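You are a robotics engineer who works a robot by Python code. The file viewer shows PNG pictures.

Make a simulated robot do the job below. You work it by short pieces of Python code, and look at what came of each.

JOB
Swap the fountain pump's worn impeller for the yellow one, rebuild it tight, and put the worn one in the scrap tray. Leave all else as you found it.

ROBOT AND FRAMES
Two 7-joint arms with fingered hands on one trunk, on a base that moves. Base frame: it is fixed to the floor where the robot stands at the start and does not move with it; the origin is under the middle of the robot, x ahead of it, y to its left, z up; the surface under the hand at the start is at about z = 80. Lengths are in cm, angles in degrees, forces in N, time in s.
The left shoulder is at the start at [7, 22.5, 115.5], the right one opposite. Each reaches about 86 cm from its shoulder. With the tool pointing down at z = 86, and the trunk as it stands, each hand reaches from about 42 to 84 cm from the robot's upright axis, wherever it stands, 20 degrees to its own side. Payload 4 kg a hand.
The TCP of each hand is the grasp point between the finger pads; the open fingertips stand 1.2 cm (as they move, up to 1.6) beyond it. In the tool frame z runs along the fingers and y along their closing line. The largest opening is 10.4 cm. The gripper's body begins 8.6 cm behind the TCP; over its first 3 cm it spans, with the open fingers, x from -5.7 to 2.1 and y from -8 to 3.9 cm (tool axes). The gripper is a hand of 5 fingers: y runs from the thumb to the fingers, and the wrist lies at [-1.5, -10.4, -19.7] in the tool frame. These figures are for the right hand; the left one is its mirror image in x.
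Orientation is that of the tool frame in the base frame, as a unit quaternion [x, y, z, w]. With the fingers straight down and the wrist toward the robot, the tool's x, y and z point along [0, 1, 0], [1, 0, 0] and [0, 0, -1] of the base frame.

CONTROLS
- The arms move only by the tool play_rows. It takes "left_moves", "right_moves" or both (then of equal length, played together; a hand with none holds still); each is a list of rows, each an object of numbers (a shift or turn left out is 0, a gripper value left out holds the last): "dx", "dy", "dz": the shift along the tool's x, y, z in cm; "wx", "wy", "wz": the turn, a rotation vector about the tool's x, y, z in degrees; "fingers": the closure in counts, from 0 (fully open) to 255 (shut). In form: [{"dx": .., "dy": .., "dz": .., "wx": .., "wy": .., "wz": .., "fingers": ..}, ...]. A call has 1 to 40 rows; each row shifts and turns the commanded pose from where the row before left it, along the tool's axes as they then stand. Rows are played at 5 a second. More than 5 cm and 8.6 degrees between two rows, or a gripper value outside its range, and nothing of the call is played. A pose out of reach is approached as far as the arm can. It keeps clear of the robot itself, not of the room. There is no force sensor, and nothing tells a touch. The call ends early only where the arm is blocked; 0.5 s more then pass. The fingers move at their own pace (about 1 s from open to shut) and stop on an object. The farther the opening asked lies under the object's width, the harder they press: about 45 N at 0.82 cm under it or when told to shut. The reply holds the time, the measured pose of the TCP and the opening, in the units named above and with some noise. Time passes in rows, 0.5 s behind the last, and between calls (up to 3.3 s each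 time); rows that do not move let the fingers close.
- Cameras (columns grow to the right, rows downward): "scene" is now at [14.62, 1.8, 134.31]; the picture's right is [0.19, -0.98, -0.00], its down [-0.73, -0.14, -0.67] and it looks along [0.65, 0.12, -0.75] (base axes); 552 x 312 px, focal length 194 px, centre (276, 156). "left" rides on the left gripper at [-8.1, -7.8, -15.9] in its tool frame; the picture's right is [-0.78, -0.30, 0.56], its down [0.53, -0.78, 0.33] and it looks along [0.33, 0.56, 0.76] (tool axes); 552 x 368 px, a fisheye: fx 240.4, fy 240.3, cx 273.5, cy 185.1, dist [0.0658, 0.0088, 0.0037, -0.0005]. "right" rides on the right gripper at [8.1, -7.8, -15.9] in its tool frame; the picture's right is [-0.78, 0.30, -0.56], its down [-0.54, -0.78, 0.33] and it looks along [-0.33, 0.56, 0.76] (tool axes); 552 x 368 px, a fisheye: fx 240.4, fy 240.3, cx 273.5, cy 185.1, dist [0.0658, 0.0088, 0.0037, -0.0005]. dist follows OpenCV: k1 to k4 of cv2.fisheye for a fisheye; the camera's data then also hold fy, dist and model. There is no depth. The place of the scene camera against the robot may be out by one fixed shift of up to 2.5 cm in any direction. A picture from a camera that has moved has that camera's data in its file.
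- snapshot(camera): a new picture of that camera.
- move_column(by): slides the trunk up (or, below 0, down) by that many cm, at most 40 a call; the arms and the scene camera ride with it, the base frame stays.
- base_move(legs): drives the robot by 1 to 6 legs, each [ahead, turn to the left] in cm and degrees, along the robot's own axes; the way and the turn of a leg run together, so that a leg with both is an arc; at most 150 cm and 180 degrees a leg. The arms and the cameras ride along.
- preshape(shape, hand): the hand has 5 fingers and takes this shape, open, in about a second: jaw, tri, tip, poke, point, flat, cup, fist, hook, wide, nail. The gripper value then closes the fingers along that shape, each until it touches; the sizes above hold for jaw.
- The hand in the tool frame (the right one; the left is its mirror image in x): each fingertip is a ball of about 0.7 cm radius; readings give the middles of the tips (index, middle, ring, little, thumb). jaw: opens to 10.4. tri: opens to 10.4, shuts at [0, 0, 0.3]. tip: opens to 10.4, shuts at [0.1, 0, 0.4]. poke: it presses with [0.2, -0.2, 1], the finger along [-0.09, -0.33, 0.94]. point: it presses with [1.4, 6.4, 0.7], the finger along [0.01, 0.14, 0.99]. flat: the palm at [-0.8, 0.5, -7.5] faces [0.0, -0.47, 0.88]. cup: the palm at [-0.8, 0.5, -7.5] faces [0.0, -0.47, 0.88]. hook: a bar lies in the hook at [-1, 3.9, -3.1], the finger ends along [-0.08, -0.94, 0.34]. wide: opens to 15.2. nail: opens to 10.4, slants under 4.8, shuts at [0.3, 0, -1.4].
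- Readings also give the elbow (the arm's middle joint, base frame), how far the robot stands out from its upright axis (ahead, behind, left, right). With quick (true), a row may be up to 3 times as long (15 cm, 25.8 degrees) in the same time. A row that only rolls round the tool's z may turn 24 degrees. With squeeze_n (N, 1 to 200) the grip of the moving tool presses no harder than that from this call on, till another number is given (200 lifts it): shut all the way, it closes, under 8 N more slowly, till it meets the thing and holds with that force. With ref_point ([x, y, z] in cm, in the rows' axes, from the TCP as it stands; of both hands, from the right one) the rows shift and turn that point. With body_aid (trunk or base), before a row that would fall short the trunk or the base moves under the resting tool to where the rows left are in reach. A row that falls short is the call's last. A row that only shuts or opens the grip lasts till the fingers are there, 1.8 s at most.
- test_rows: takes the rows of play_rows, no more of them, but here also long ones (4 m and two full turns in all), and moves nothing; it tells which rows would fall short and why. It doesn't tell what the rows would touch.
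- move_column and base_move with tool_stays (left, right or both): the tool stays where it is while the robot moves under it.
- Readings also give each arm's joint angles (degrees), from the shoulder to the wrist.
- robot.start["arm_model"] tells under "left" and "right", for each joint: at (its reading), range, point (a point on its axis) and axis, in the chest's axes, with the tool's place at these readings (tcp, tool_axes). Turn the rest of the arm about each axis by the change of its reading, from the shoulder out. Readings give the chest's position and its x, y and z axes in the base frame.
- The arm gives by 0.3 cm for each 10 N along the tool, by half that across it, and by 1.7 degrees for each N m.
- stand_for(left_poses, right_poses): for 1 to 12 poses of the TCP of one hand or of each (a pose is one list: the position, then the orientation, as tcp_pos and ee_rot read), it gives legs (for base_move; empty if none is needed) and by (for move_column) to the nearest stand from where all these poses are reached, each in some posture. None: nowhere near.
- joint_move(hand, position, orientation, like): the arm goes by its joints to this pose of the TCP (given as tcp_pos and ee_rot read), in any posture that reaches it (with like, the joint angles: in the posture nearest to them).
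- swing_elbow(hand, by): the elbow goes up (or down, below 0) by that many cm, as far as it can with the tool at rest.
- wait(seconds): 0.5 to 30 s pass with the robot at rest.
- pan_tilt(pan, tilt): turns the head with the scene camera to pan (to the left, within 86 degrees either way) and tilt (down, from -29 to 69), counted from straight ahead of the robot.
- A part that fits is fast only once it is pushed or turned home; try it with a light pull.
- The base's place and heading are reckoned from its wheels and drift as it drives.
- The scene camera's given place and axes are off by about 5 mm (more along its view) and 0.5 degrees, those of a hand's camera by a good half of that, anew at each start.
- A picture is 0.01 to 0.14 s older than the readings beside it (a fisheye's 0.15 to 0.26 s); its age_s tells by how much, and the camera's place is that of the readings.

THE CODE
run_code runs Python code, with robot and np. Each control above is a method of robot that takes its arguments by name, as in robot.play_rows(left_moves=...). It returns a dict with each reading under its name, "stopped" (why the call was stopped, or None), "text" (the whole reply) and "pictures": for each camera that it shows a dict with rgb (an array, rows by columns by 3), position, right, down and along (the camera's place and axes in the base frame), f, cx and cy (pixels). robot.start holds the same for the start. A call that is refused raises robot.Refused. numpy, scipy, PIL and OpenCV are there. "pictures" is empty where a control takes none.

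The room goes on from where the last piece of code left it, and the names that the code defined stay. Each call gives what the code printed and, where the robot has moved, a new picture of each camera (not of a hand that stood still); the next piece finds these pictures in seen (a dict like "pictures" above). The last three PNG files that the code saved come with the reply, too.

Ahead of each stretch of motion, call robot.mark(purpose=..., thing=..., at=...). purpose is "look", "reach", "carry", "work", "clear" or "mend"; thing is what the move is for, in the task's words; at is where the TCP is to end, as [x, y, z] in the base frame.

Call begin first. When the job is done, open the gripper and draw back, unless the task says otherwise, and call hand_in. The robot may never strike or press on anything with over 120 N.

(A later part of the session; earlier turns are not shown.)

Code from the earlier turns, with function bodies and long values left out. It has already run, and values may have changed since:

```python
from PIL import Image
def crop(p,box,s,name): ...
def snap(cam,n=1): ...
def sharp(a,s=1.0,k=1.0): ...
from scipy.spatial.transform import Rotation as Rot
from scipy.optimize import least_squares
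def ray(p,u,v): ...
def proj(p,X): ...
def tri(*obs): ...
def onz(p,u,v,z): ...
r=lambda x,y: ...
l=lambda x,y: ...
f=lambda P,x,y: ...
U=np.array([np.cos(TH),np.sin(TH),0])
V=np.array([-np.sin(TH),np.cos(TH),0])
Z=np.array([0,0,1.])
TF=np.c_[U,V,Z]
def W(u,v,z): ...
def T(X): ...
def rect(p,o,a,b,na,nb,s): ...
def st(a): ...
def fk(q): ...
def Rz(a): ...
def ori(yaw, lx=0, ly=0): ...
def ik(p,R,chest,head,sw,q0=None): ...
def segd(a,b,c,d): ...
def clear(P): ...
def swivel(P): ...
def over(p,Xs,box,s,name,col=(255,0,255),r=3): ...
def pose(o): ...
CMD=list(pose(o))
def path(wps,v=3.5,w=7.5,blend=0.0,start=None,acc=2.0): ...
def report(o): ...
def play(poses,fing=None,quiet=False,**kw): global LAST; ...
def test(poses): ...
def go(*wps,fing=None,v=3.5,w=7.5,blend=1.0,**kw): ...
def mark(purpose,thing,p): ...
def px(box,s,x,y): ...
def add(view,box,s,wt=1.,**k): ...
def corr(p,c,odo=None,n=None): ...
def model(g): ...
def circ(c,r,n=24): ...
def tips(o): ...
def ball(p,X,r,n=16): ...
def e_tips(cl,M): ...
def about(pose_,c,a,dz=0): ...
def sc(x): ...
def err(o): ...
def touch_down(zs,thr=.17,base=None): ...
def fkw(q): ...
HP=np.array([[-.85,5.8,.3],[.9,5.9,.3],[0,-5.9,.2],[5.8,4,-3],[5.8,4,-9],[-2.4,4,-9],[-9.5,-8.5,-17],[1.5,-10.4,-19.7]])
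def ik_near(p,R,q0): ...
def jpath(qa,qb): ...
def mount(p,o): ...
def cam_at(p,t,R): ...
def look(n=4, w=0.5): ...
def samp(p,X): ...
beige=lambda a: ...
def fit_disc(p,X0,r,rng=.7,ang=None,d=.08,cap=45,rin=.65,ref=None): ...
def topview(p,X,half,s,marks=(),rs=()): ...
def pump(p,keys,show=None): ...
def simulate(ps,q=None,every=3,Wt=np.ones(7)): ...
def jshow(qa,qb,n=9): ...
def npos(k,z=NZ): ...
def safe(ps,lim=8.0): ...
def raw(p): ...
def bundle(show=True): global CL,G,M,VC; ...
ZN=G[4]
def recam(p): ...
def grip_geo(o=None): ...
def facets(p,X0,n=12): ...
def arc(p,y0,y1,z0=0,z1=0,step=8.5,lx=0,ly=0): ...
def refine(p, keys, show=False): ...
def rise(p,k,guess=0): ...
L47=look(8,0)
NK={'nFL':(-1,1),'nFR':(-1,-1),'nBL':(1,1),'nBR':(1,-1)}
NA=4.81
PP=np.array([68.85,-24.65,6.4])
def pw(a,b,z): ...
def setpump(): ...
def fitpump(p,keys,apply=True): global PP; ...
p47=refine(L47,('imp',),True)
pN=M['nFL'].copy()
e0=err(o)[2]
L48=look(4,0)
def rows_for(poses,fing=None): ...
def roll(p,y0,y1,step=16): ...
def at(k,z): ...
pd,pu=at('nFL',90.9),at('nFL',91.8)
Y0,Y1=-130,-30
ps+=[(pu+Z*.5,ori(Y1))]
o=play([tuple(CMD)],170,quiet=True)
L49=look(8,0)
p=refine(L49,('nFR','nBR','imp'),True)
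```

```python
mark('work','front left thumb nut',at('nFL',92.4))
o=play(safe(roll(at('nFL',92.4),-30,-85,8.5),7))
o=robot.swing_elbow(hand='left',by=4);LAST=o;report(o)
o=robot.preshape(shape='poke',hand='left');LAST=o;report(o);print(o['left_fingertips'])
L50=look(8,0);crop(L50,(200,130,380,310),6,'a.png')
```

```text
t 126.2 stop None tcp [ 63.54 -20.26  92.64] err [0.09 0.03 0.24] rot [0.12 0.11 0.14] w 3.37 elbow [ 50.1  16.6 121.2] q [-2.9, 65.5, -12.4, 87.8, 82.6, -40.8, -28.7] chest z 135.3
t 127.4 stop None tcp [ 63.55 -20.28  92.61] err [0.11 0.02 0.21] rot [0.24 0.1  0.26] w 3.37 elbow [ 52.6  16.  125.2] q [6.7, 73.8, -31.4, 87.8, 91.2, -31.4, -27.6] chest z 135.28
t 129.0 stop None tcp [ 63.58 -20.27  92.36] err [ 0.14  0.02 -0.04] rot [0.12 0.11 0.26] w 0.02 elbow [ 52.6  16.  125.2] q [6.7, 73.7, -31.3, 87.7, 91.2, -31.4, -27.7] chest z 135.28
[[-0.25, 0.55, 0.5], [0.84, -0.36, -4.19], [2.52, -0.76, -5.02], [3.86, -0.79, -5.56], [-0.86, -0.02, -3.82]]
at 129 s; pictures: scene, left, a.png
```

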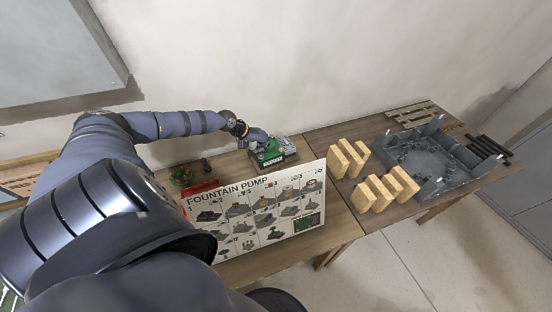

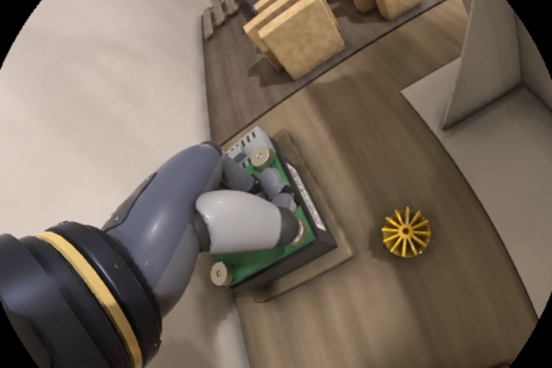

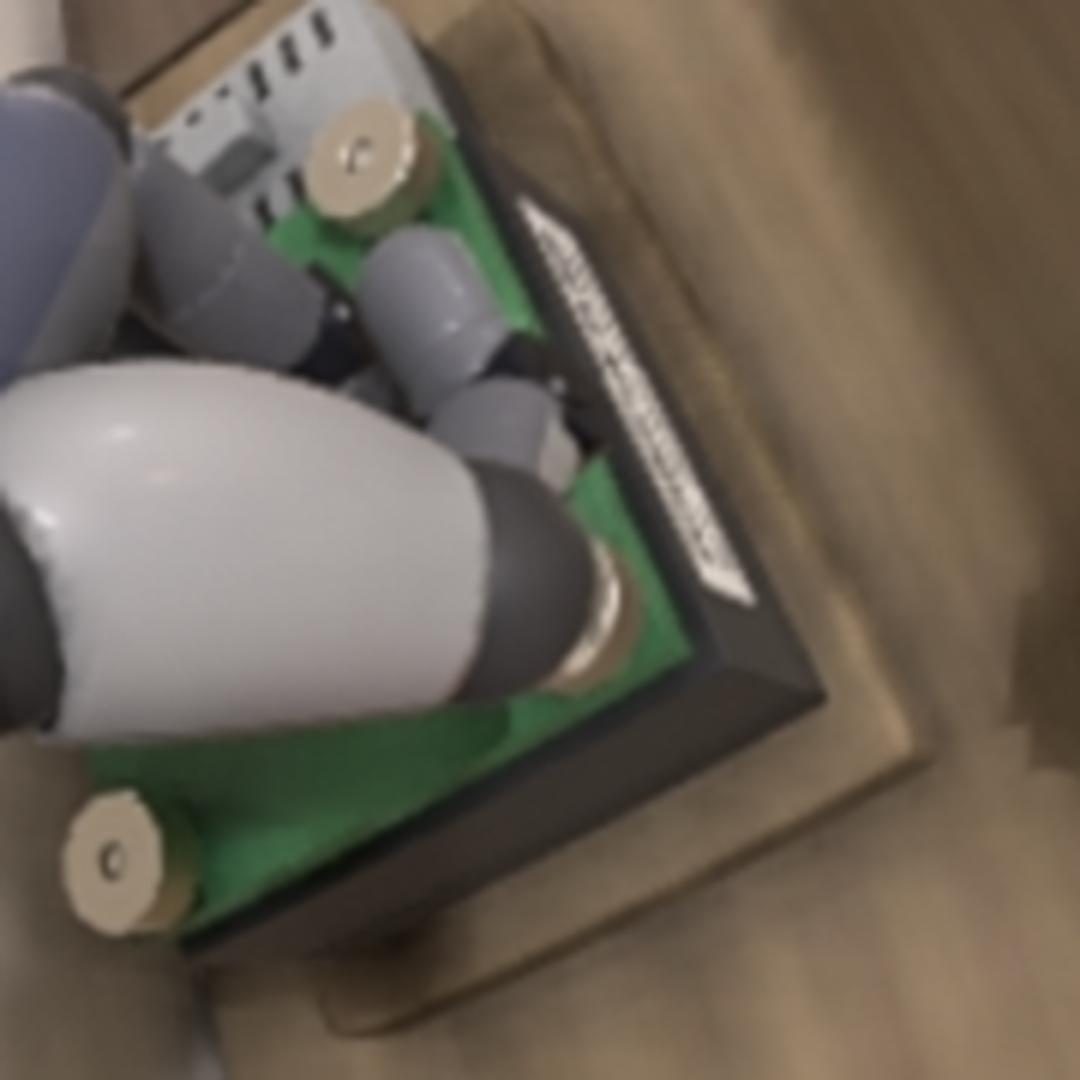

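```python
TIP=np.array([-.25,.55,.5])
def tip_pose(X,R): return (X-R@TIP,R)
def orbit(k,top0,top1,turns,R,a0=180,rad=.9,n=10,pre=.3,dirn=1):
    N=int(round(turns*n));out=[]
    for i in range(N+1):
        a=np.radians(a0+dirn*360*i/n);X=at(k,top0+(top1-top0)*i/max(N,1)+.62-pre)+rad*(np.cos(a)*U+np.sin(a)*V)
        out.append(tip_pose(X,R))
    return out
p=refine(L50,('nFR','nBL','imp'),True)
RK=ori(-85)
ps=orbit('nFL',ZN+.1,ZN+.3,3,RK)
mark('work','front left thumb nut',ps[-1][0])
o=play([(ps[0][0]+Z*.6,RK),ps[0]]);print(o['left_fingertips'][0],T(tips(o)[0]),T(M['nFL']))
o=play(safe(ps[1:]));print(o['left_fingertips'][0],T(tips(o)[0]))
L51=look(6,0);crop(L51,(200,130,380,310),6,'a.png')
```

```text
n [ 0.08  0.03 -0.03 -0.09  0.04  0.02] res [ 0.2   0.05 -0.26  0.01  0.1  -0.03]
t 129.8 stop None tcp [ 62.96 -19.94  91.36] err [ 0.21 -0.22  0.25] rot [-0.01 -0.11  0.26] w 0.02 elbow [ 52.1  16.  124.8] q [5.2, 73.4, -31.6, 88.0, 90.5, -29.4, -27.5] chest z 135.22
[-0.32, 0.0, 0.28] [ 62.64 -19.97  91.08] [ 63.45 -20.29  90.19]
t 136.1 stop None tcp [ 62.89 -19.66  91.54] err [0.14 0.06 0.23] rot [ 0.23 -0.02  0.03] w 0.02 elbow [ 52.5  16.  125.1] q [4.2, 73.5, -30.4, 88.5, 90.3, -30.0, -27.6] chest z 135.13
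[-0.21, 0.01, 0.31] [ 62.68 -19.69  91.23]
at 136 s; pictures: scene, left, a.png
```

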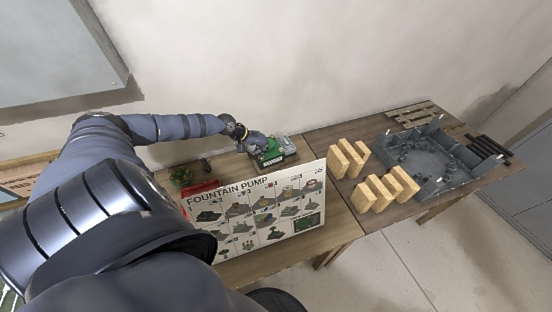

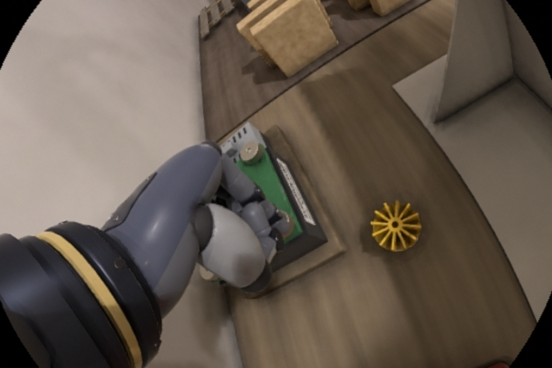

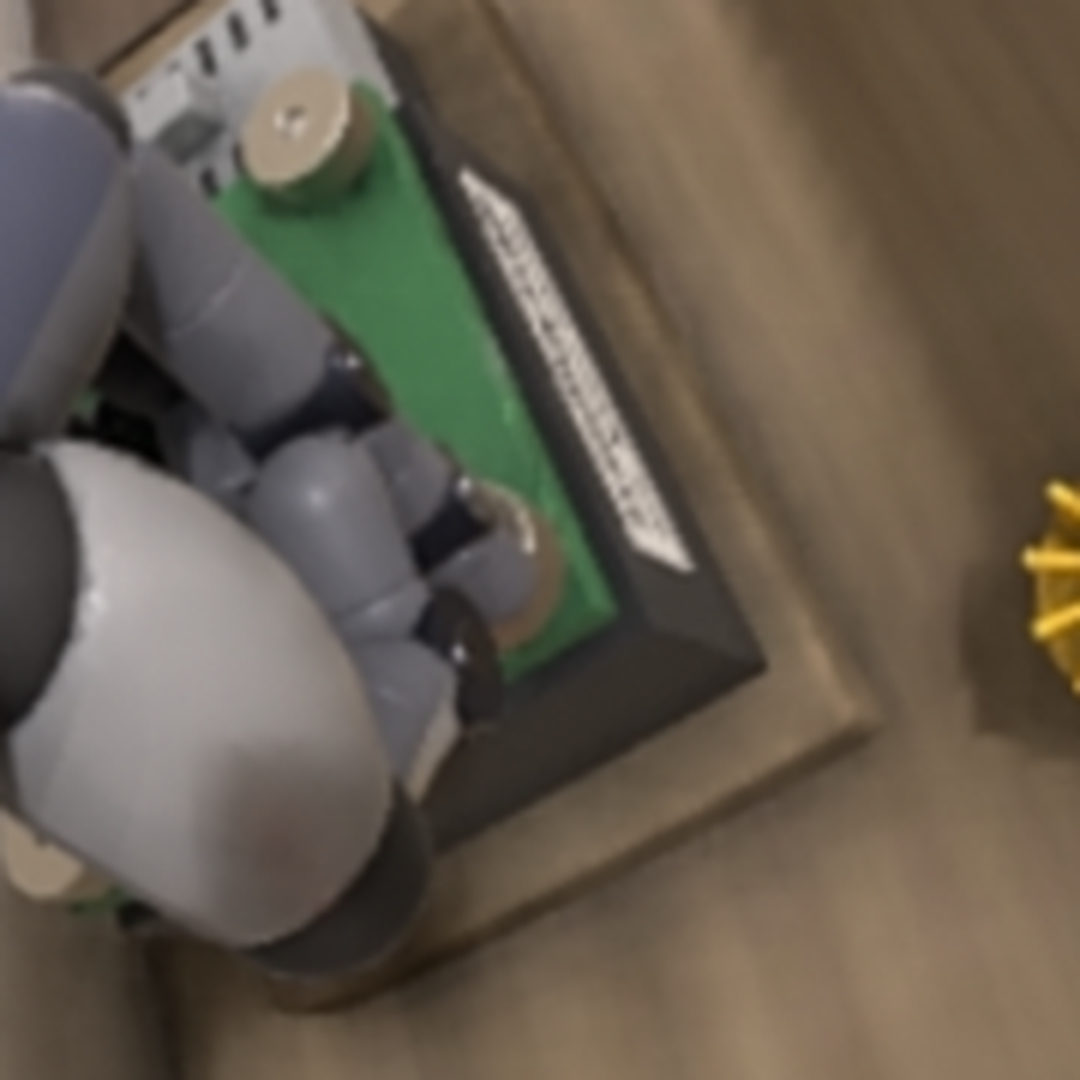

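```python
TIP=np.array([-.25,0,.3])
def rings(p,k,hs,s=14,half=24):
    q=proj(p,M[k])[0];x,y=int(q[0]),int(q[1])
    return np.hstack([over(p,circ(M[k]+Z*h,1.27,30)+circ(M[k]+Z*(h-1.0),1.27,30),(x-half+4,y-half,x+half,y+half),s*.75,None,r=1) for h in hs])
p=refine(L51,('nFR','imp'),True)
a=rings(p,'nFL',(0.1,.35,.6))
ps=orbit('nFL',ZN+.2,ZN+.45,3,RK,pre=.45)
mark('work','front left thumb nut',ps[-1][0])
o=play([(ps[0][0]+Z*.2,RK),ps[0]]);print(o['left_fingertips'][0],T(tips(o)[0]),T(M['nFL']))
o=play(safe(ps[1:]));print(o['left_fingertips'][0],T(tips(o)[0]))
L52=look(6,0);p=refine(L52,('nFR','imp'),True)
Image.fromarray(np.vstack([a,rings(p,'nFL',(0.1,.35,.6))])).save('a.png')
```

```text
n [ 0.1   0.07  0.02 -0.06  0.19 -0.04] res [-0.    0.07  0.09  0.04]
t 136.6 stop None tcp [ 62.72 -20.28  91.28] err [-0.08 -0.01  0.42] rot [ 0.11 -0.01  0.03] w 0.02 elbow [ 52.2  15.9 124.8] q [5.4, 72.2, -30.7, 87.8, 89.1, -30.8, -27.2] chest z 135.27
[-0.28, -0.18, 0.16] [ 62.42 -20.13  91.12] [ 63.45 -20.29  90.19]
t 143.1 stop None tcp [ 63.62 -20.07  91.29] err [0.83 0.2  0.18] rot [ 0.18 -0.7   0.26] w 0.02 elbow [ 52.2  15.8 124.6] q [5.8, 72.6, -31.2, 87.4, 88.9, -30.3, -27.3] chest z 135.31
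[-0.25, 0.05, 0.34] [ 63.38 -20.14  90.95]
  n [ 0.05  0.05 -0.01 -0.1   0.1   0.03] res [-0.08 -0.04  0.15  0.08]
at 143 s; pictures: scene, left, a.png
```

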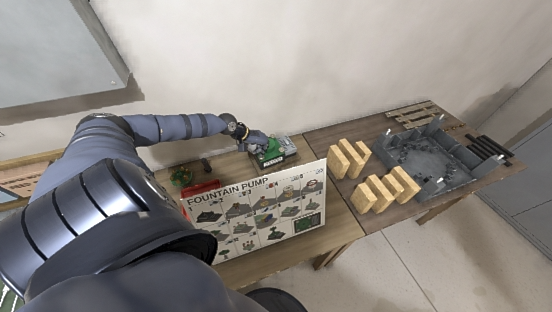

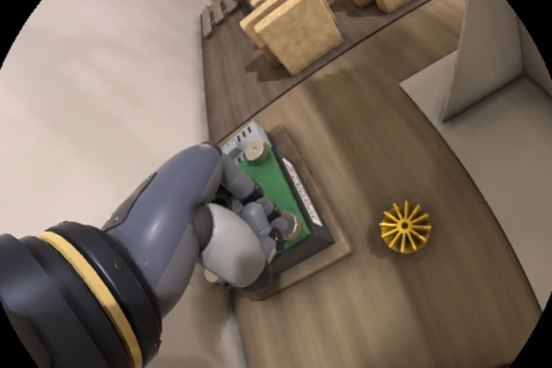

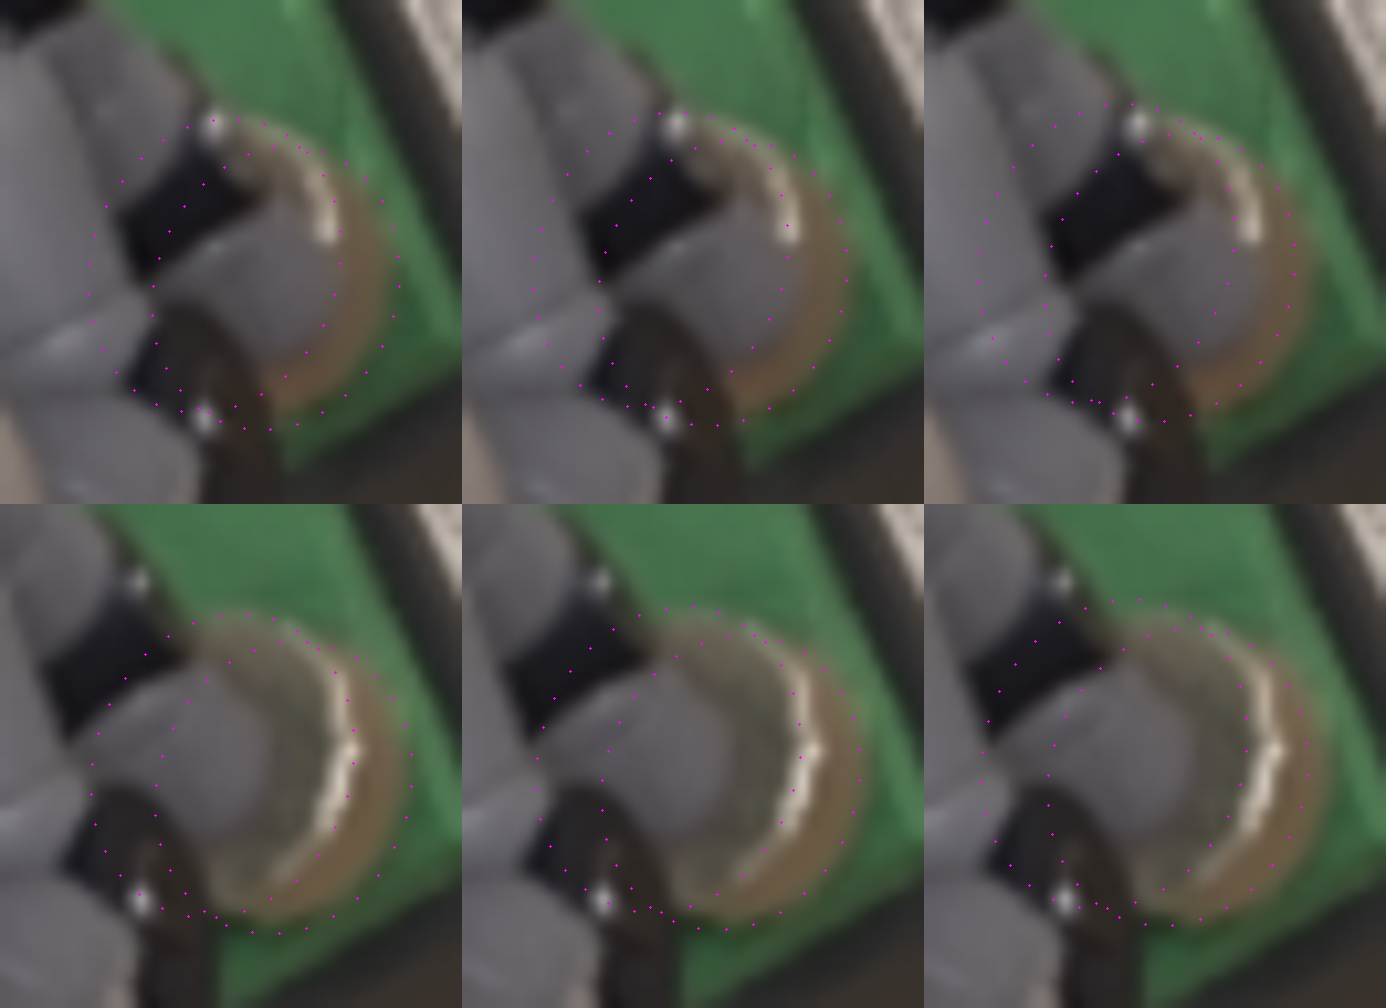

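```python
mark('mend','front left thumb nut',at('nFL',92.8))
o=play([(at('nFL',91.6),RK),(at('nFL',92.8),RK)],quiet=True)
o=robot.preshape(shape='tri',hand='left');LAST=o
o=play([tuple(CMD)],160);grip_geo()
L53=look(8,0);p=refine(L53,('nFR','nBL','imp'),True);print(rise(p,'nFL',.2),facets(p,M['nFL']))
fitpump(refine(L53,('imp',)),('nFR','nBL'),False)
crop(L53,(200,130,380,310),6,'a.png')
Image.fromarray(np.hstack([topview(x,M['nFL'],2.6,130,[M['nFL']]) for x in (p,)])).save('b.png')
```

```text
t 146.7 stop None tcp [ 63.44 -20.3   92.88] err [-0.   -0.01  0.08] rot [ 0.23 -0.02 -0.08] w 3.86 elbow [ 52.2  16.2 125.5] q [6.1, 74.0, -30.4, 88.4, 90.9, -31.9, -27.4] chest z 135.21
  tips [[-0.73, 2.47, 0.43], [0.78, 2.54, 0.32], [0.02, -2.74, 0.27]] centre [ 0.14 -0.06] R 2.68 windup -0.0
  n [ 0.02  0.07  0.11 -0.01  0.05 -0.01] res [-3.32  5.82  0.11 -0.34  0.42 -0.04]
(np.float64(0.21), -0.03, np.float64(8.4)) (array([ 63.52, -20.38,  90.19]), np.float64(7.9), np.float64(0.008))
pump [ 68.42 -24.79   4.35] res [ 0.15  0.39 -0.15 -0.39]
at 147 s; pictures: scene, left, a.png, b.png
```

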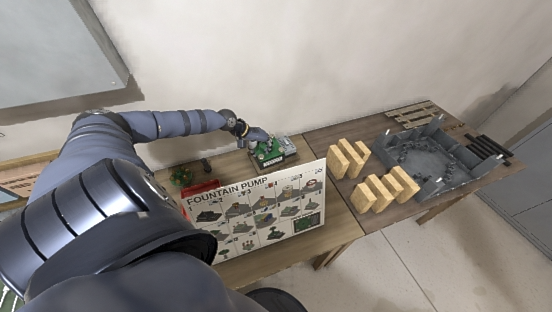

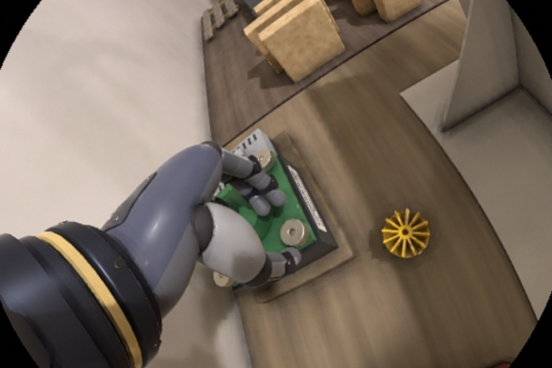

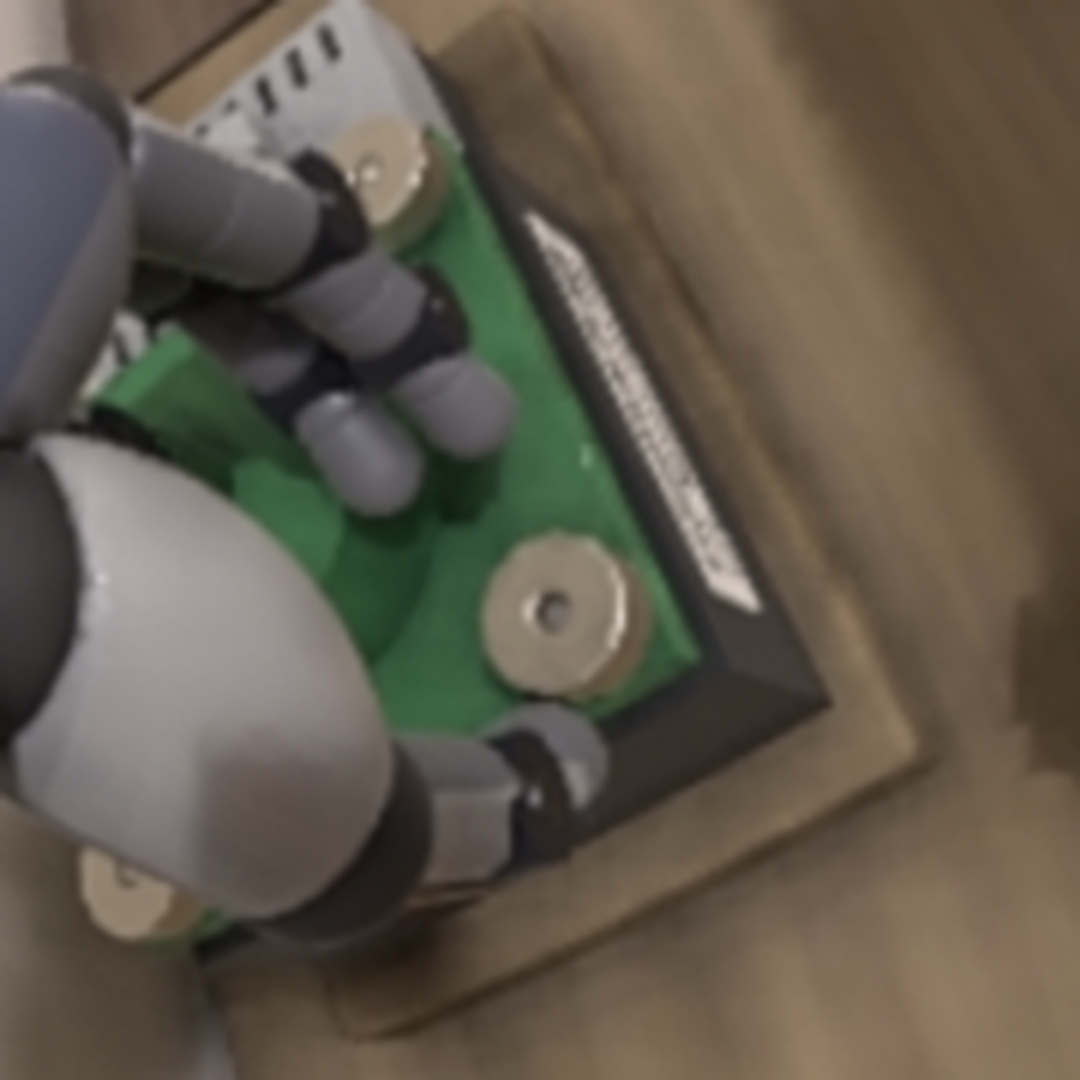

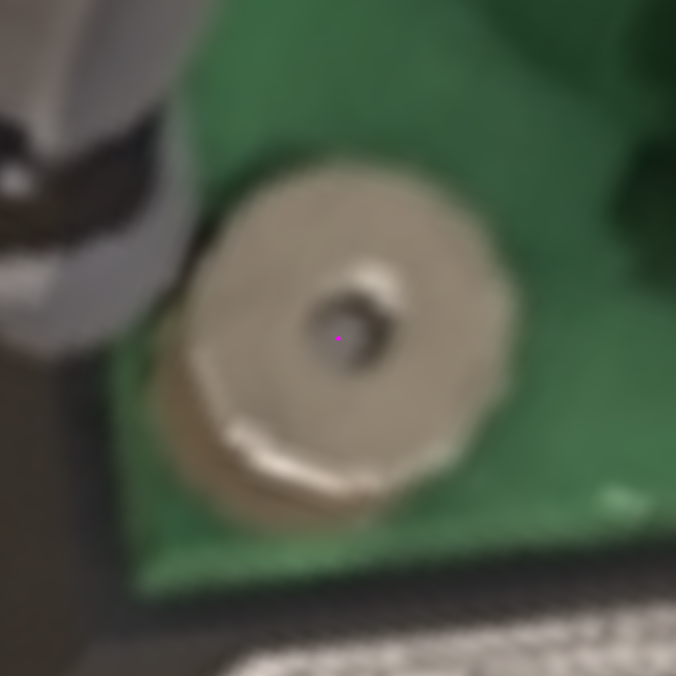

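```python
pN=at('nFL',90.1)
mark('work','front left thumb nut',pN)
o=play(safe(path([(at('nFL',91.8),ori(-112)),(pN,ori(-125))],v=1.0,w=8.4,blend=.6,acc=1.5)),170);grip_geo()
o=play([tuple(CMD)],212,squeeze_n=10);grip_geo()
o=play(safe(roll(pN,-125,-35,14)));grip_geo()
L54=look(4,0);p=refine(L54,('nFR','nBR','imp'),True);print(rise(p,'nFL',.2))
o=play([(pN+Z*.25,CMD[1]),(pN+Z*.5,CMD[1])]);grip_geo()
L55=look(4,0);p=refine(L55,('nFR','nBR','imp'),True);print(rise(p,'nFL',.3),rise(p,'nFL',.7))
Image.fromarray(np.hstack([over(x,[],(245,180,315,262),9,None) for x in (L54,L55)])).save('a.png')
```

```text
t 148.3 stop None tcp [ 63.31 -20.51  90.22] err [-0.13 -0.21  0.12] rot [-0.26 -0.01 -0.06] w 3.59 elbow [ 51.7  10.1 119.6] q [20.1, 59.5, -28.4, 64.4, 104.7, -65.9, -85.6] chest z 135.39
  tips [[-0.84, 2.4, 0.42], [0.79, 2.43, 0.28], [-0.02, -2.49, 0.27]] centre [0.02 0.03] R 2.52 windup 0.0
t 149.8 stop None tcp [ 63.41 -20.27  90.1 ] err [-0.04  0.02  0.  ] rot [-0.05 -0.1   0.07] w 2.0 elbow [ 51.6  10.1 119.7] q [20.0, 59.6, -28.4, 64.5, 104.6, -65.8, -85.4] chest z 135.3
  tips [[-0.8, 1.44, 0.35], [0.97, 1.59, 0.25], [-0.13, -1.68, 0.28]] centre [0.21 0.03] R 1.74 windup -4.0
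t 151.9 stop None tcp [ 63.55 -20.41  91.15] err [ 0.11 -0.12  1.05] rot [-0.74 -0.65  0.06] w 1.37 elbow [ 47.3  16.  116.7] q [-5.2, 56.0, -11.3, 99.7, 23.2, -55.1, 54.1] chest z 135.33
  tips [[-0.72, 1.06, 0.31], [0.89, 1.19, 0.29], [0.09, -1.03, 0.23]] centre [0.16 0.2 ] R 1.23 windup 0.0
  n [ 0.16  0.08 -0.69 -0.22  0.08 -0.07] res [ 0.29  0.28  0.01 -0.32 -0.2   0.08]
(np.float64(-0.96), 0.13, np.float64(3.6))
t 152.8 stop None tcp [ 63.54 -20.47  91.15] err [ 0.09 -0.18  0.55] rot [-0.24 -0.34 -0.01] w 1.69 elbow [ 47.4  16.1 116.6] q [-4.8, 56.2, -11.4, 99.7, 23.9, -55.7, 53.7] chest z 135.43
  tips [[-0.98, 1.45, 0.41], [0.86, 1.47, 0.29], [0.01, -1.35, 0.15]] centre [-0.05  0.21] R 1.56 windup 1.0
  n [ 0.05  0.01 -0.   -0.05  0.06 -0.02] res [ 0.03  0.3  -0.07 -0.23  0.02  0.01]
(np.float64(-0.66), 0.05, np.float64(4.1)) (np.float64(-0.67), 0.07, np.float64(4.1))
at 153 s; pictures: scene, left, a.png
```

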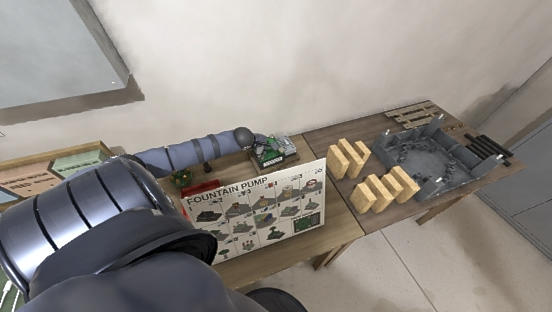

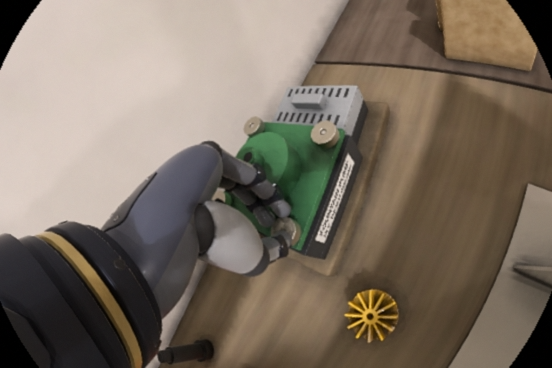

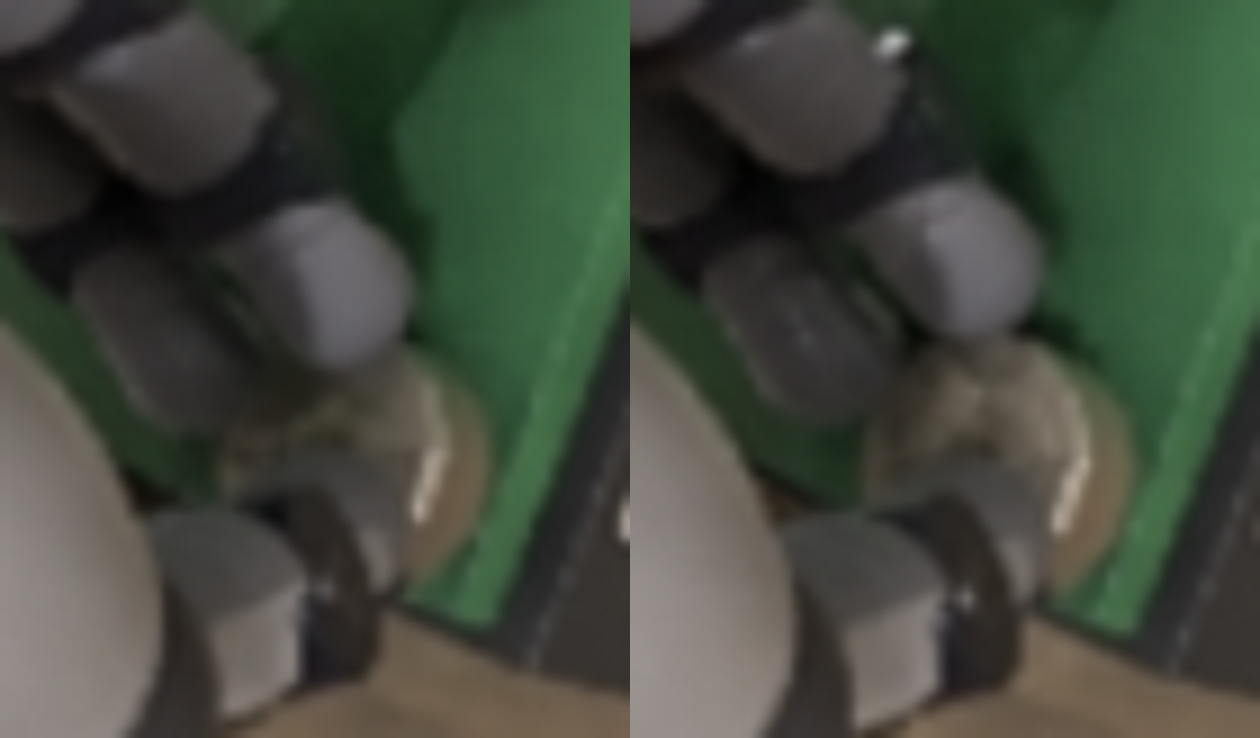

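```python
def meas(k,others,guess,n=5):
    Lx=look(n,0);p=refine(Lx,others);r_=rise(p,k,guess);f_=facets(p,M[k]+Z*r_[0]);print('  rise',r_,'facet',f_[1:]);return p,r_[0]
mark('mend','front left thumb nut',at('nFL',90))
o=play([(at('nFL',92.2),CMD[1])]+roll(at('nFL',92.2),-35,-130,16),172)
o=robot.swing_elbow(hand='left',by=-2);LAST=o;report(o)
pA,h=meas('nFL',('nBL','imp'),.25)
pN=at('nFL',ZN+h-.45)
mark('work','front left thumb nut',pN)
o=play(path([(pN,ori(-130))],v=1.2,acc=1),172)
o=play([tuple(CMD)],212,squeeze_n=10);grip_geo()
o=play(safe(arc(pN,-130,-88,step=7)));grip_geo()
o=play(safe(arc(pN,-88,-45,step=7),7));grip_geo()
pB,h2=meas('nFL',('nFR','nBR','imp'),h)
o=play([(pN+Z*.25,CMD[1]),(pN+Z*.5,CMD[1])]);grip_geo()
pC,h3=meas('nFL',('nFR','nBR','imp'),h2+.2)
Image.fromarray(np.hstack([over(x,[],(250,185,320,262),6.5,None) for x in (pA,pB,pC)])).save('a.png')
```

```text
t 155.1 stop None tcp [ 63.41 -20.36  92.18] err [-0.04 -0.06 -0.02] rot [-0.2   0.36 -0.1 ] w 3.26 elbow [ 51.7   9.4 119.6] q [21.6, 59.4, -26.0, 64.5, 103.0, -72.1, -87.8] chest z 135.31
t 155.9 stop None tcp [ 63.42 -20.37  92.17] err [-0.03 -0.08 -0.03] rot [-0.26  0.26  0.37] w 3.26 elbow [ 50.8   9.3 117.6] q [18.8, 55.6, -17.0, 64.5, 96.3, -76.2, -86.9] chest z 135.31
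  rise (np.float64(0.25), -0.04, np.float64(6.8)) facet (np.float64(-6.4), np.float64(0.014))
t 156.8 stop None tcp [ 63.36 -20.47  90.  ] err [-0.08 -0.18  0.01] rot [-0.26  0.26  0.37] w 3.26 elbow [ 50.3   8.5 116.6] q [19.1, 53.5, -17.8, 61.3, 95.4, -75.1, -89.5] chest z 135.31
t 158.1 stop None tcp [ 63.33 -20.24  90.03] err [-0.11  0.05  0.04] rot [-0.15  0.21  0.37] w 2.0 elbow [ 50.2   8.7 116.9] q [19.1, 53.6, -17.8, 61.3, 95.3, -75.1, -89.5] chest z 135.31
  tips [[-0.84, 1.58, 0.29], [0.88, 1.5, 0.28], [-0.04, -1.64, 0.32]] centre [-0.05  0.07] R 1.71 windup -1.0
t 159.7 stop None tcp [ 63.45 -20.26  90.04] err [0.01 0.03 0.05] rot [0.01 0.11 0.24] w 1.95 elbow [ 49.   15.8 118.4] q [-1.6, 59.4, -10.1, 82.9, 82.6, -44.2, -37.7] chest z 135.31
  tips [[-0.9, 1.59, 0.3], [0.93, 1.5, 0.29], [-0.04, -1.64, 0.32]] centre [-0.06  0.09] R 1.73 windup -1.0
t 161.6 stop None tcp [ 63.44 -20.49  91.1 ] err [-0.01 -0.19  1.11] rot [-0.46 -0.49  0.32] w 1.81 elbow [ 44.8  16.6 113.7] q [-8.0, 49.1, -0.8, 98.0, 30.0, -53.2, 31.3] chest z 135.32
  tips [[-0.82, 1.54, 0.44], [0.9, 1.29, 0.28], [-0.04, -1.34, 0.24]] centre [-0.14  0.18] R 1.52 windup -2.0
  rise (np.float64(-0.63), 0.04, np.float64(3.8)) facet (np.float64(-2.6), np.float64(0.005))
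t 162.5 stop None tcp [ 63.49 -20.41  91.25] err [ 0.05 -0.11  0.76] rot [-0.38 -0.35  0.32] w 1.75 elbow [ 45.   16.5 114. ] q [-8.1, 49.3, -0.6, 98.4, 30.3, -53.6, 31.4] chest z 135.32
  tips [[-0.82, 1.54, 0.44], [0.91, 1.44, 0.25], [0.03, -1.45, 0.3]] centre [-0.03  0.15] R 1.6 windup -0.0
  rise (np.float64(-0.8), -0.01, np.float64(3.8)) facet (np.float64(-4.4), np.float64(0.011))
at 162 s; pictures: scene, left, a.png
```

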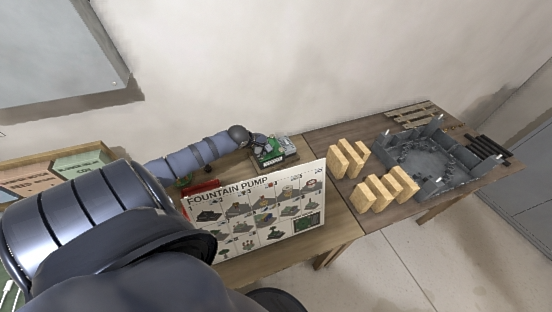

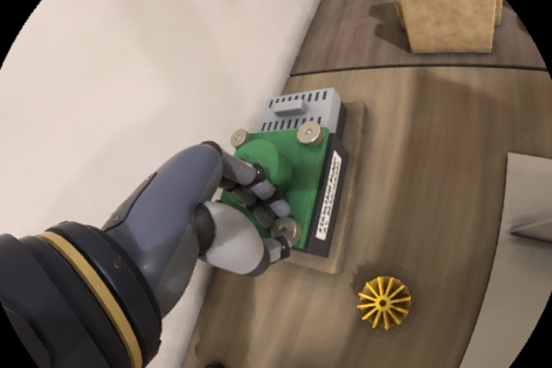

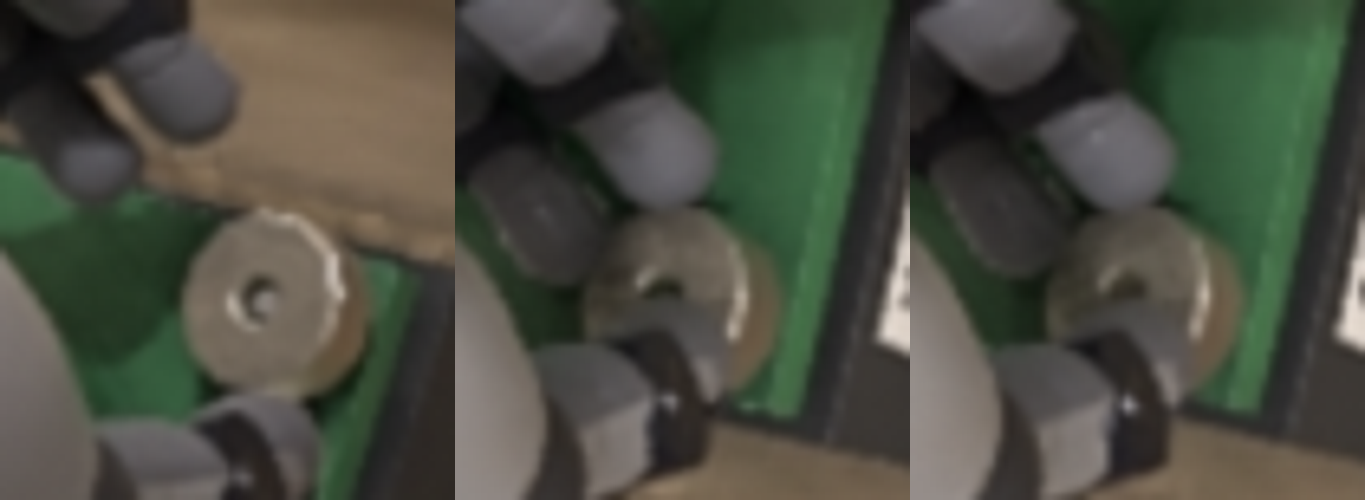

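```python
mark('mend','front left thumb nut',at('nFL',91.6))
Lq=look(6,0);Fq=np.array(LAST['left_fingertips']);print(Fq)
o=play([(at('nFL',91.6),CMD[1])])
t,R=Lq['tcp'];pq=refine(Lq,('nFR','nBR','imp'))
cB=pw(0,0,0)
Xs=circ(cB+Z*91.35,3.35,60)+circ(cB+Z*92.8,.85,16)+circ(M['nFL']+Z*.27,1.27,24)
over(pq,Xs,(200,120,320,260),8,'a.png',r=2)
def toolray(x,y,box,s,plane):
    p=cam_at(Lq,np.zeros(3),np.eye(3));o_,d=ray(p,*px(box,s,x,y));return o_+d*(plane-o_[0])/d[0]
crop(snap('scene',4),(225,110,295,175),14,'b.png')
```

```text
[[-0.82  1.54  0.44]
 [ 0.91  1.44  0.25]
 [ 2.38 -0.73 -5.74]
 [ 3.58 -0.69 -6.34]
 [ 0.03 -1.45  0.3 ]]
t 163.2 stop None tcp [ 63.55 -20.23  91.65] err [0.11 0.07 0.05] rot [-0.19 -0.17  0.17] w 1.81 elbow [ 44.9  16.8 114.1] q [-8.6, 49.9, 0.0, 99.5, 30.7, -54.5, 31.5] chest z 135.32
at 163 s; pictures: scene, left, a.png, b.png
```

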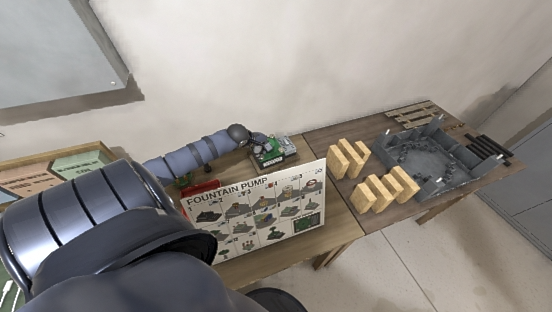

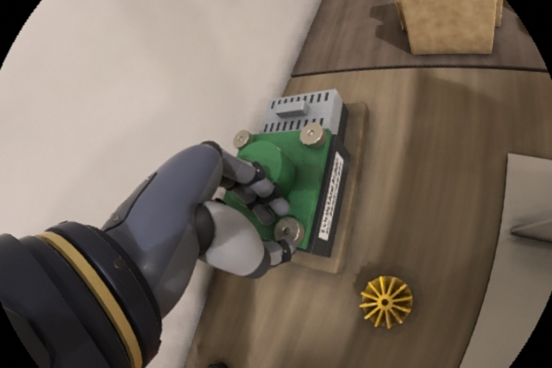

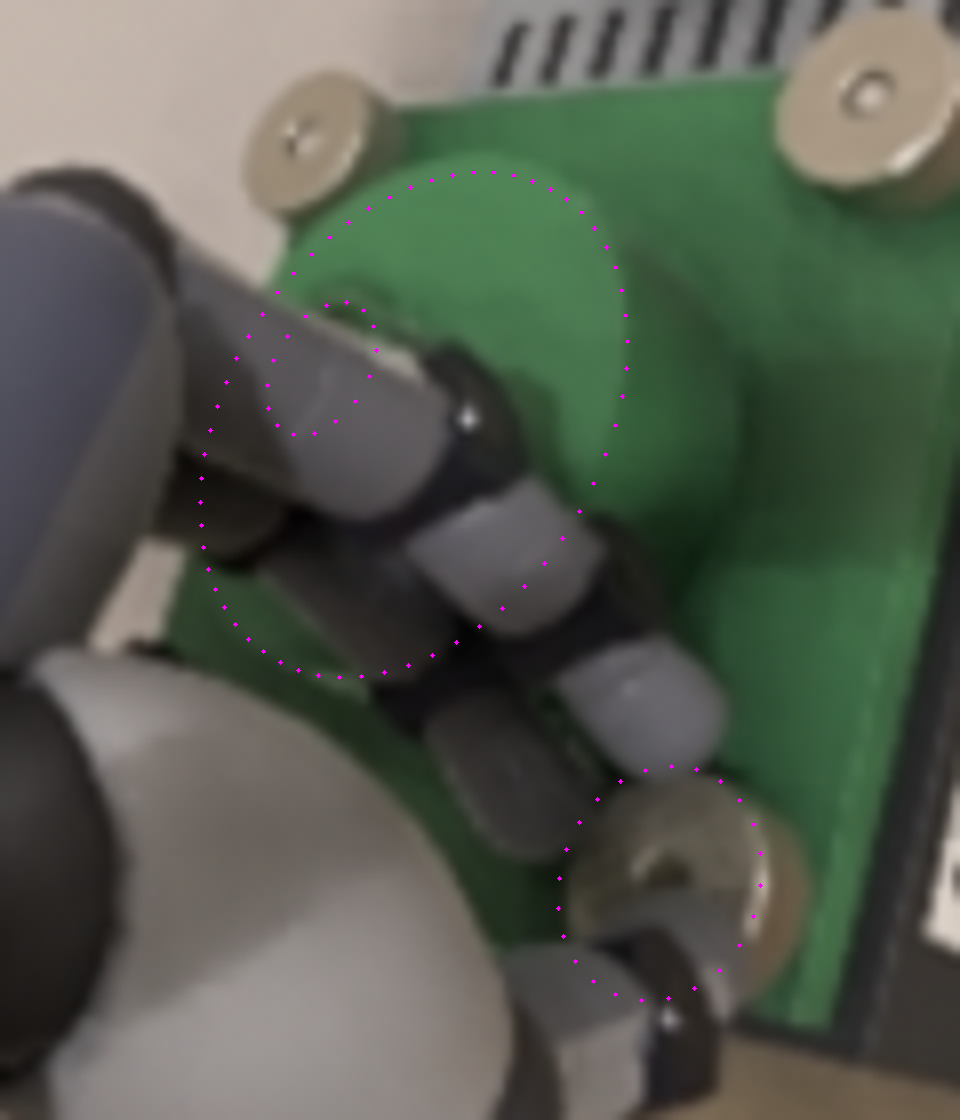

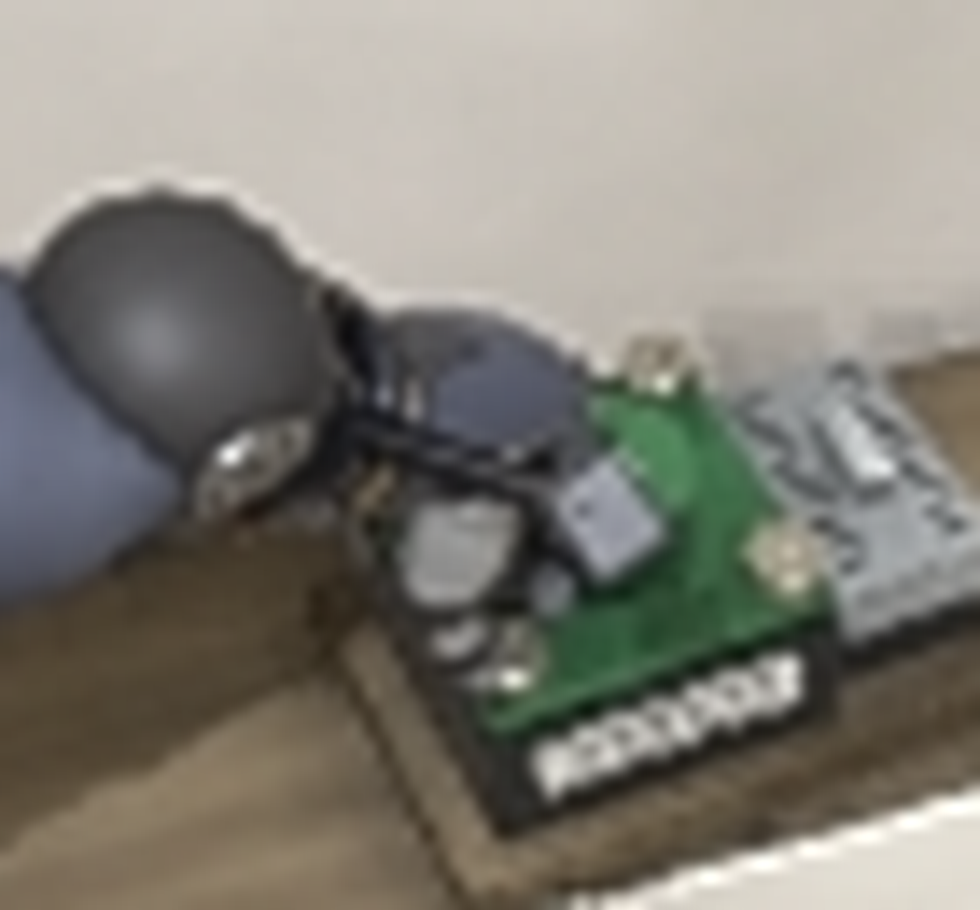

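```python
for n,(x,y,pl) in dict(tip=(660,705,-.82),dip=(572,615,-.9),pip=(425,460,-1.0),mtip=(530,790,.91),mdip=(440,685,.95),dipback=(650,560,-.9),pipback=(500,380,-1.0),ttip=(680,965,0.03),tip2=(620,1020,-.2)).items(): print(n,toolray(x,y,(200,120),8,pl))
```

```text
tip [-0.82  1.64  0.56]
dip [-0.9   2.26 -0.92]
pip [-1.    3.28 -3.08]
mtip [0.91 1.5  0.36]
mdip [ 0.95  2.58 -0.75]
dipback [-0.9   4.04  1.69]
pipback [-1.    5.59 -0.74]
ttip [ 0.03 -1.09  0.56]
tip2 [-0.2  -2.13 -1.51]
at 163 s; pictures: none, as the robot has not moved
```

```python
ch=np.array(LAST['chest position'])
ps=roll(at('nFL',92.2),-45,-175,10)
simulate(ps,every=2)
for pp,RR in ps[-5:]: print(T(HP@RR.T+pp)[:,0].max().round(1),end=' ')
print(test(ps))
```

```text
[ 63.4 -20.3  92.2] e 0.01 clr 9.6 elbow [ 46.  17. 115.] [ -9.  53.  -1.  99.  36. -52.  26.]
[ 63.4 -20.3  92.2] e 0.0 clr 13.8 elbow [ 49.  18. 119.] [ -8.  61.  -6.  93.  61. -41.  -2.]
[ 63.4 -20.3  92.2] e 0.01 clr 14.9 elbow [ 50.  16. 120.] [ -2.  62. -10.  85.  85. -46. -38.]
[ 63.4 -20.3  92.2] e 0.0 clr 13.7 elbow [ 50.  13. 118.] [  8.  59. -12.  75.  95. -60. -66.]
[ 63.4 -20.3  92.2] e 0.01 clr 12.8 elbow [ 51.   9. 118.] [ 19.  56. -18.  65.  96. -76. -87.]
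[ 63.4 -20.3  92.2] e 0.01 clr 13.2 elbow [ 51.   5. 118.] [  31.   52.  -24.   54.   93.  -90. -106.]
[ 63.4 -20.3  92.2] e 0.01 clr 14.0 elbow [ 52.   1. 119.] [  41.   48.  -32.   44.   87. -100. -124.]
[ 63.4 -20.3  92.2] e 0.0 clr 14.2 elbow [ 52.  -0. 119.] [  43.   47.  -34.   42.   85. -102. -129.]
72.4 73.2 73.7 73.9 73.9 every row is in reach
left fingertips at the last pose, as now bent (base frame): [[64.6, -4.7, 91.9], [65.2, -6.3, 91.9], [67.8, -7.0, 97.9], [68.3, -8.1, 98.5], [68.0, -4.4, 92.0]]
at 163 s; pictures: scene
```

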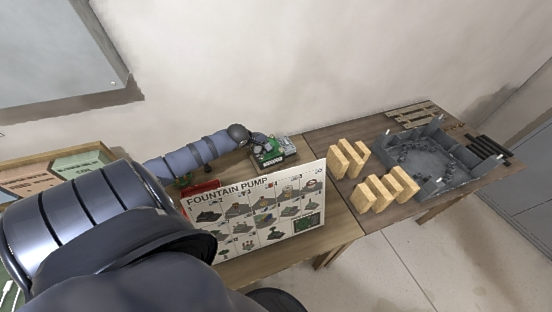

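```python
def hold_img(*ps_,name='a.png',s=6.5): Image.fromarray(np.hstack([over(x,[],(248,180,322,262),s,None) for x in ps_])).save(name)
mark('work','front left thumb nut',at('nFL',90.05))
o=play([(at('nFL',92.2),CMD[1])]+roll(at('nFL',92.2),-45,-170,18),172)
pA,h=meas('nFL',('imp',),.3)
pN=at('nFL',ZN+h-.4)
o=play(path([(pN,ori(-170))],v=1.2,acc=1),172)
o=play([tuple(CMD)],212,squeeze_n=10);grip_geo()
o=play(safe(roll(pN,-170,-90,10)));grip_geo()
pB,h2=meas('nFL',('imp',),h)
o=play([(pN+Z*.25,CMD[1]),(pN+Z*.5,CMD[1])]);grip_geo()
pC,h3=meas('nFL',('imp',),h2+.2)
hold_img(pA,pB,pC,s=6)
```

```text
t 165.5 stop None tcp [ 63.49 -20.16  92.4 ] err [0.04 0.13 0.2 ] rot [-0.15  0.33 -0.09] w 3.37 elbow [ 51.8   0.4 119. ] q [41.3, 48.6, -34.4, 43.8, 89.6, -99.8, -124.5] chest z 135.19
  rise (np.float64(0.44), -0.01, np.float64(5.2)) facet (np.float64(-6.7), np.float64(0.005))
t 166.4 stop None tcp [ 63.56 -20.34  90.25] err [ 0.11 -0.05  0.02] rot [0.   0.16 0.17] w 3.37 elbow [ 51.4  -0.6 119. ] q [42.1, 46.1, -35.2, 38.4, 87.9, -98.3, -127.9] chest z 135.19
t 167.7 stop None tcp [ 63.57 -20.3   90.29] err [ 0.12 -0.01  0.06] rot [0.   0.16 0.17] w 1.92 elbow [ 51.8  -0.5 118.4] q [42.1, 46.2, -35.2, 38.5, 87.9, -98.4, -127.9] chest z 135.19
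  tips [[-0.77, 1.6, 0.45], [0.87, 1.59, 0.29], [0.04, -1.66, 0.29]] centre [0.04 0.07] R 1.73 windup -0.0
t 170.0 stop None tcp [ 63.45 -20.28  90.37] err [0.   0.01 0.14] rot [-0.1   0.13  0.17] w 1.83 elbow [ 50.4  15.5 120.1] q [0.6, 63.3, -16.1, 82.6, 88.5, -41.6, -40.3] chest z 135.45
  tips [[-0.77, 1.6, 0.45], [0.87, 1.59, 0.29], [-0.01, -1.79, 0.32]] centre [0.04 0.  ] R 1.79 windup -1.0
  rise (np.float64(0.14), -0.01, np.float64(6.4)) facet (np.float64(3.3), np.float64(0.009))
t 170.9 stop None tcp [ 63.45 -20.25  90.76] err [0.   0.04 0.03] rot [-0.1   0.13  0.05] w 1.89 elbow [ 50.2  15.8 120.3] q [0.5, 63.8, -15.9, 83.1, 88.6, -41.8, -39.9] chest z 135.45
  tips [[-0.88, 1.45, 0.36], [0.87, 1.59, 0.29], [0.01, -1.74, 0.29]] centre [0.12 0.01] R 1.75 windup 0.0
  rise (np.float64(0.24), -0.07, np.float64(5.7)) facet (np.float64(0.5), np.float64(0.009))
at 171 s; pictures: scene, left, a.png
```

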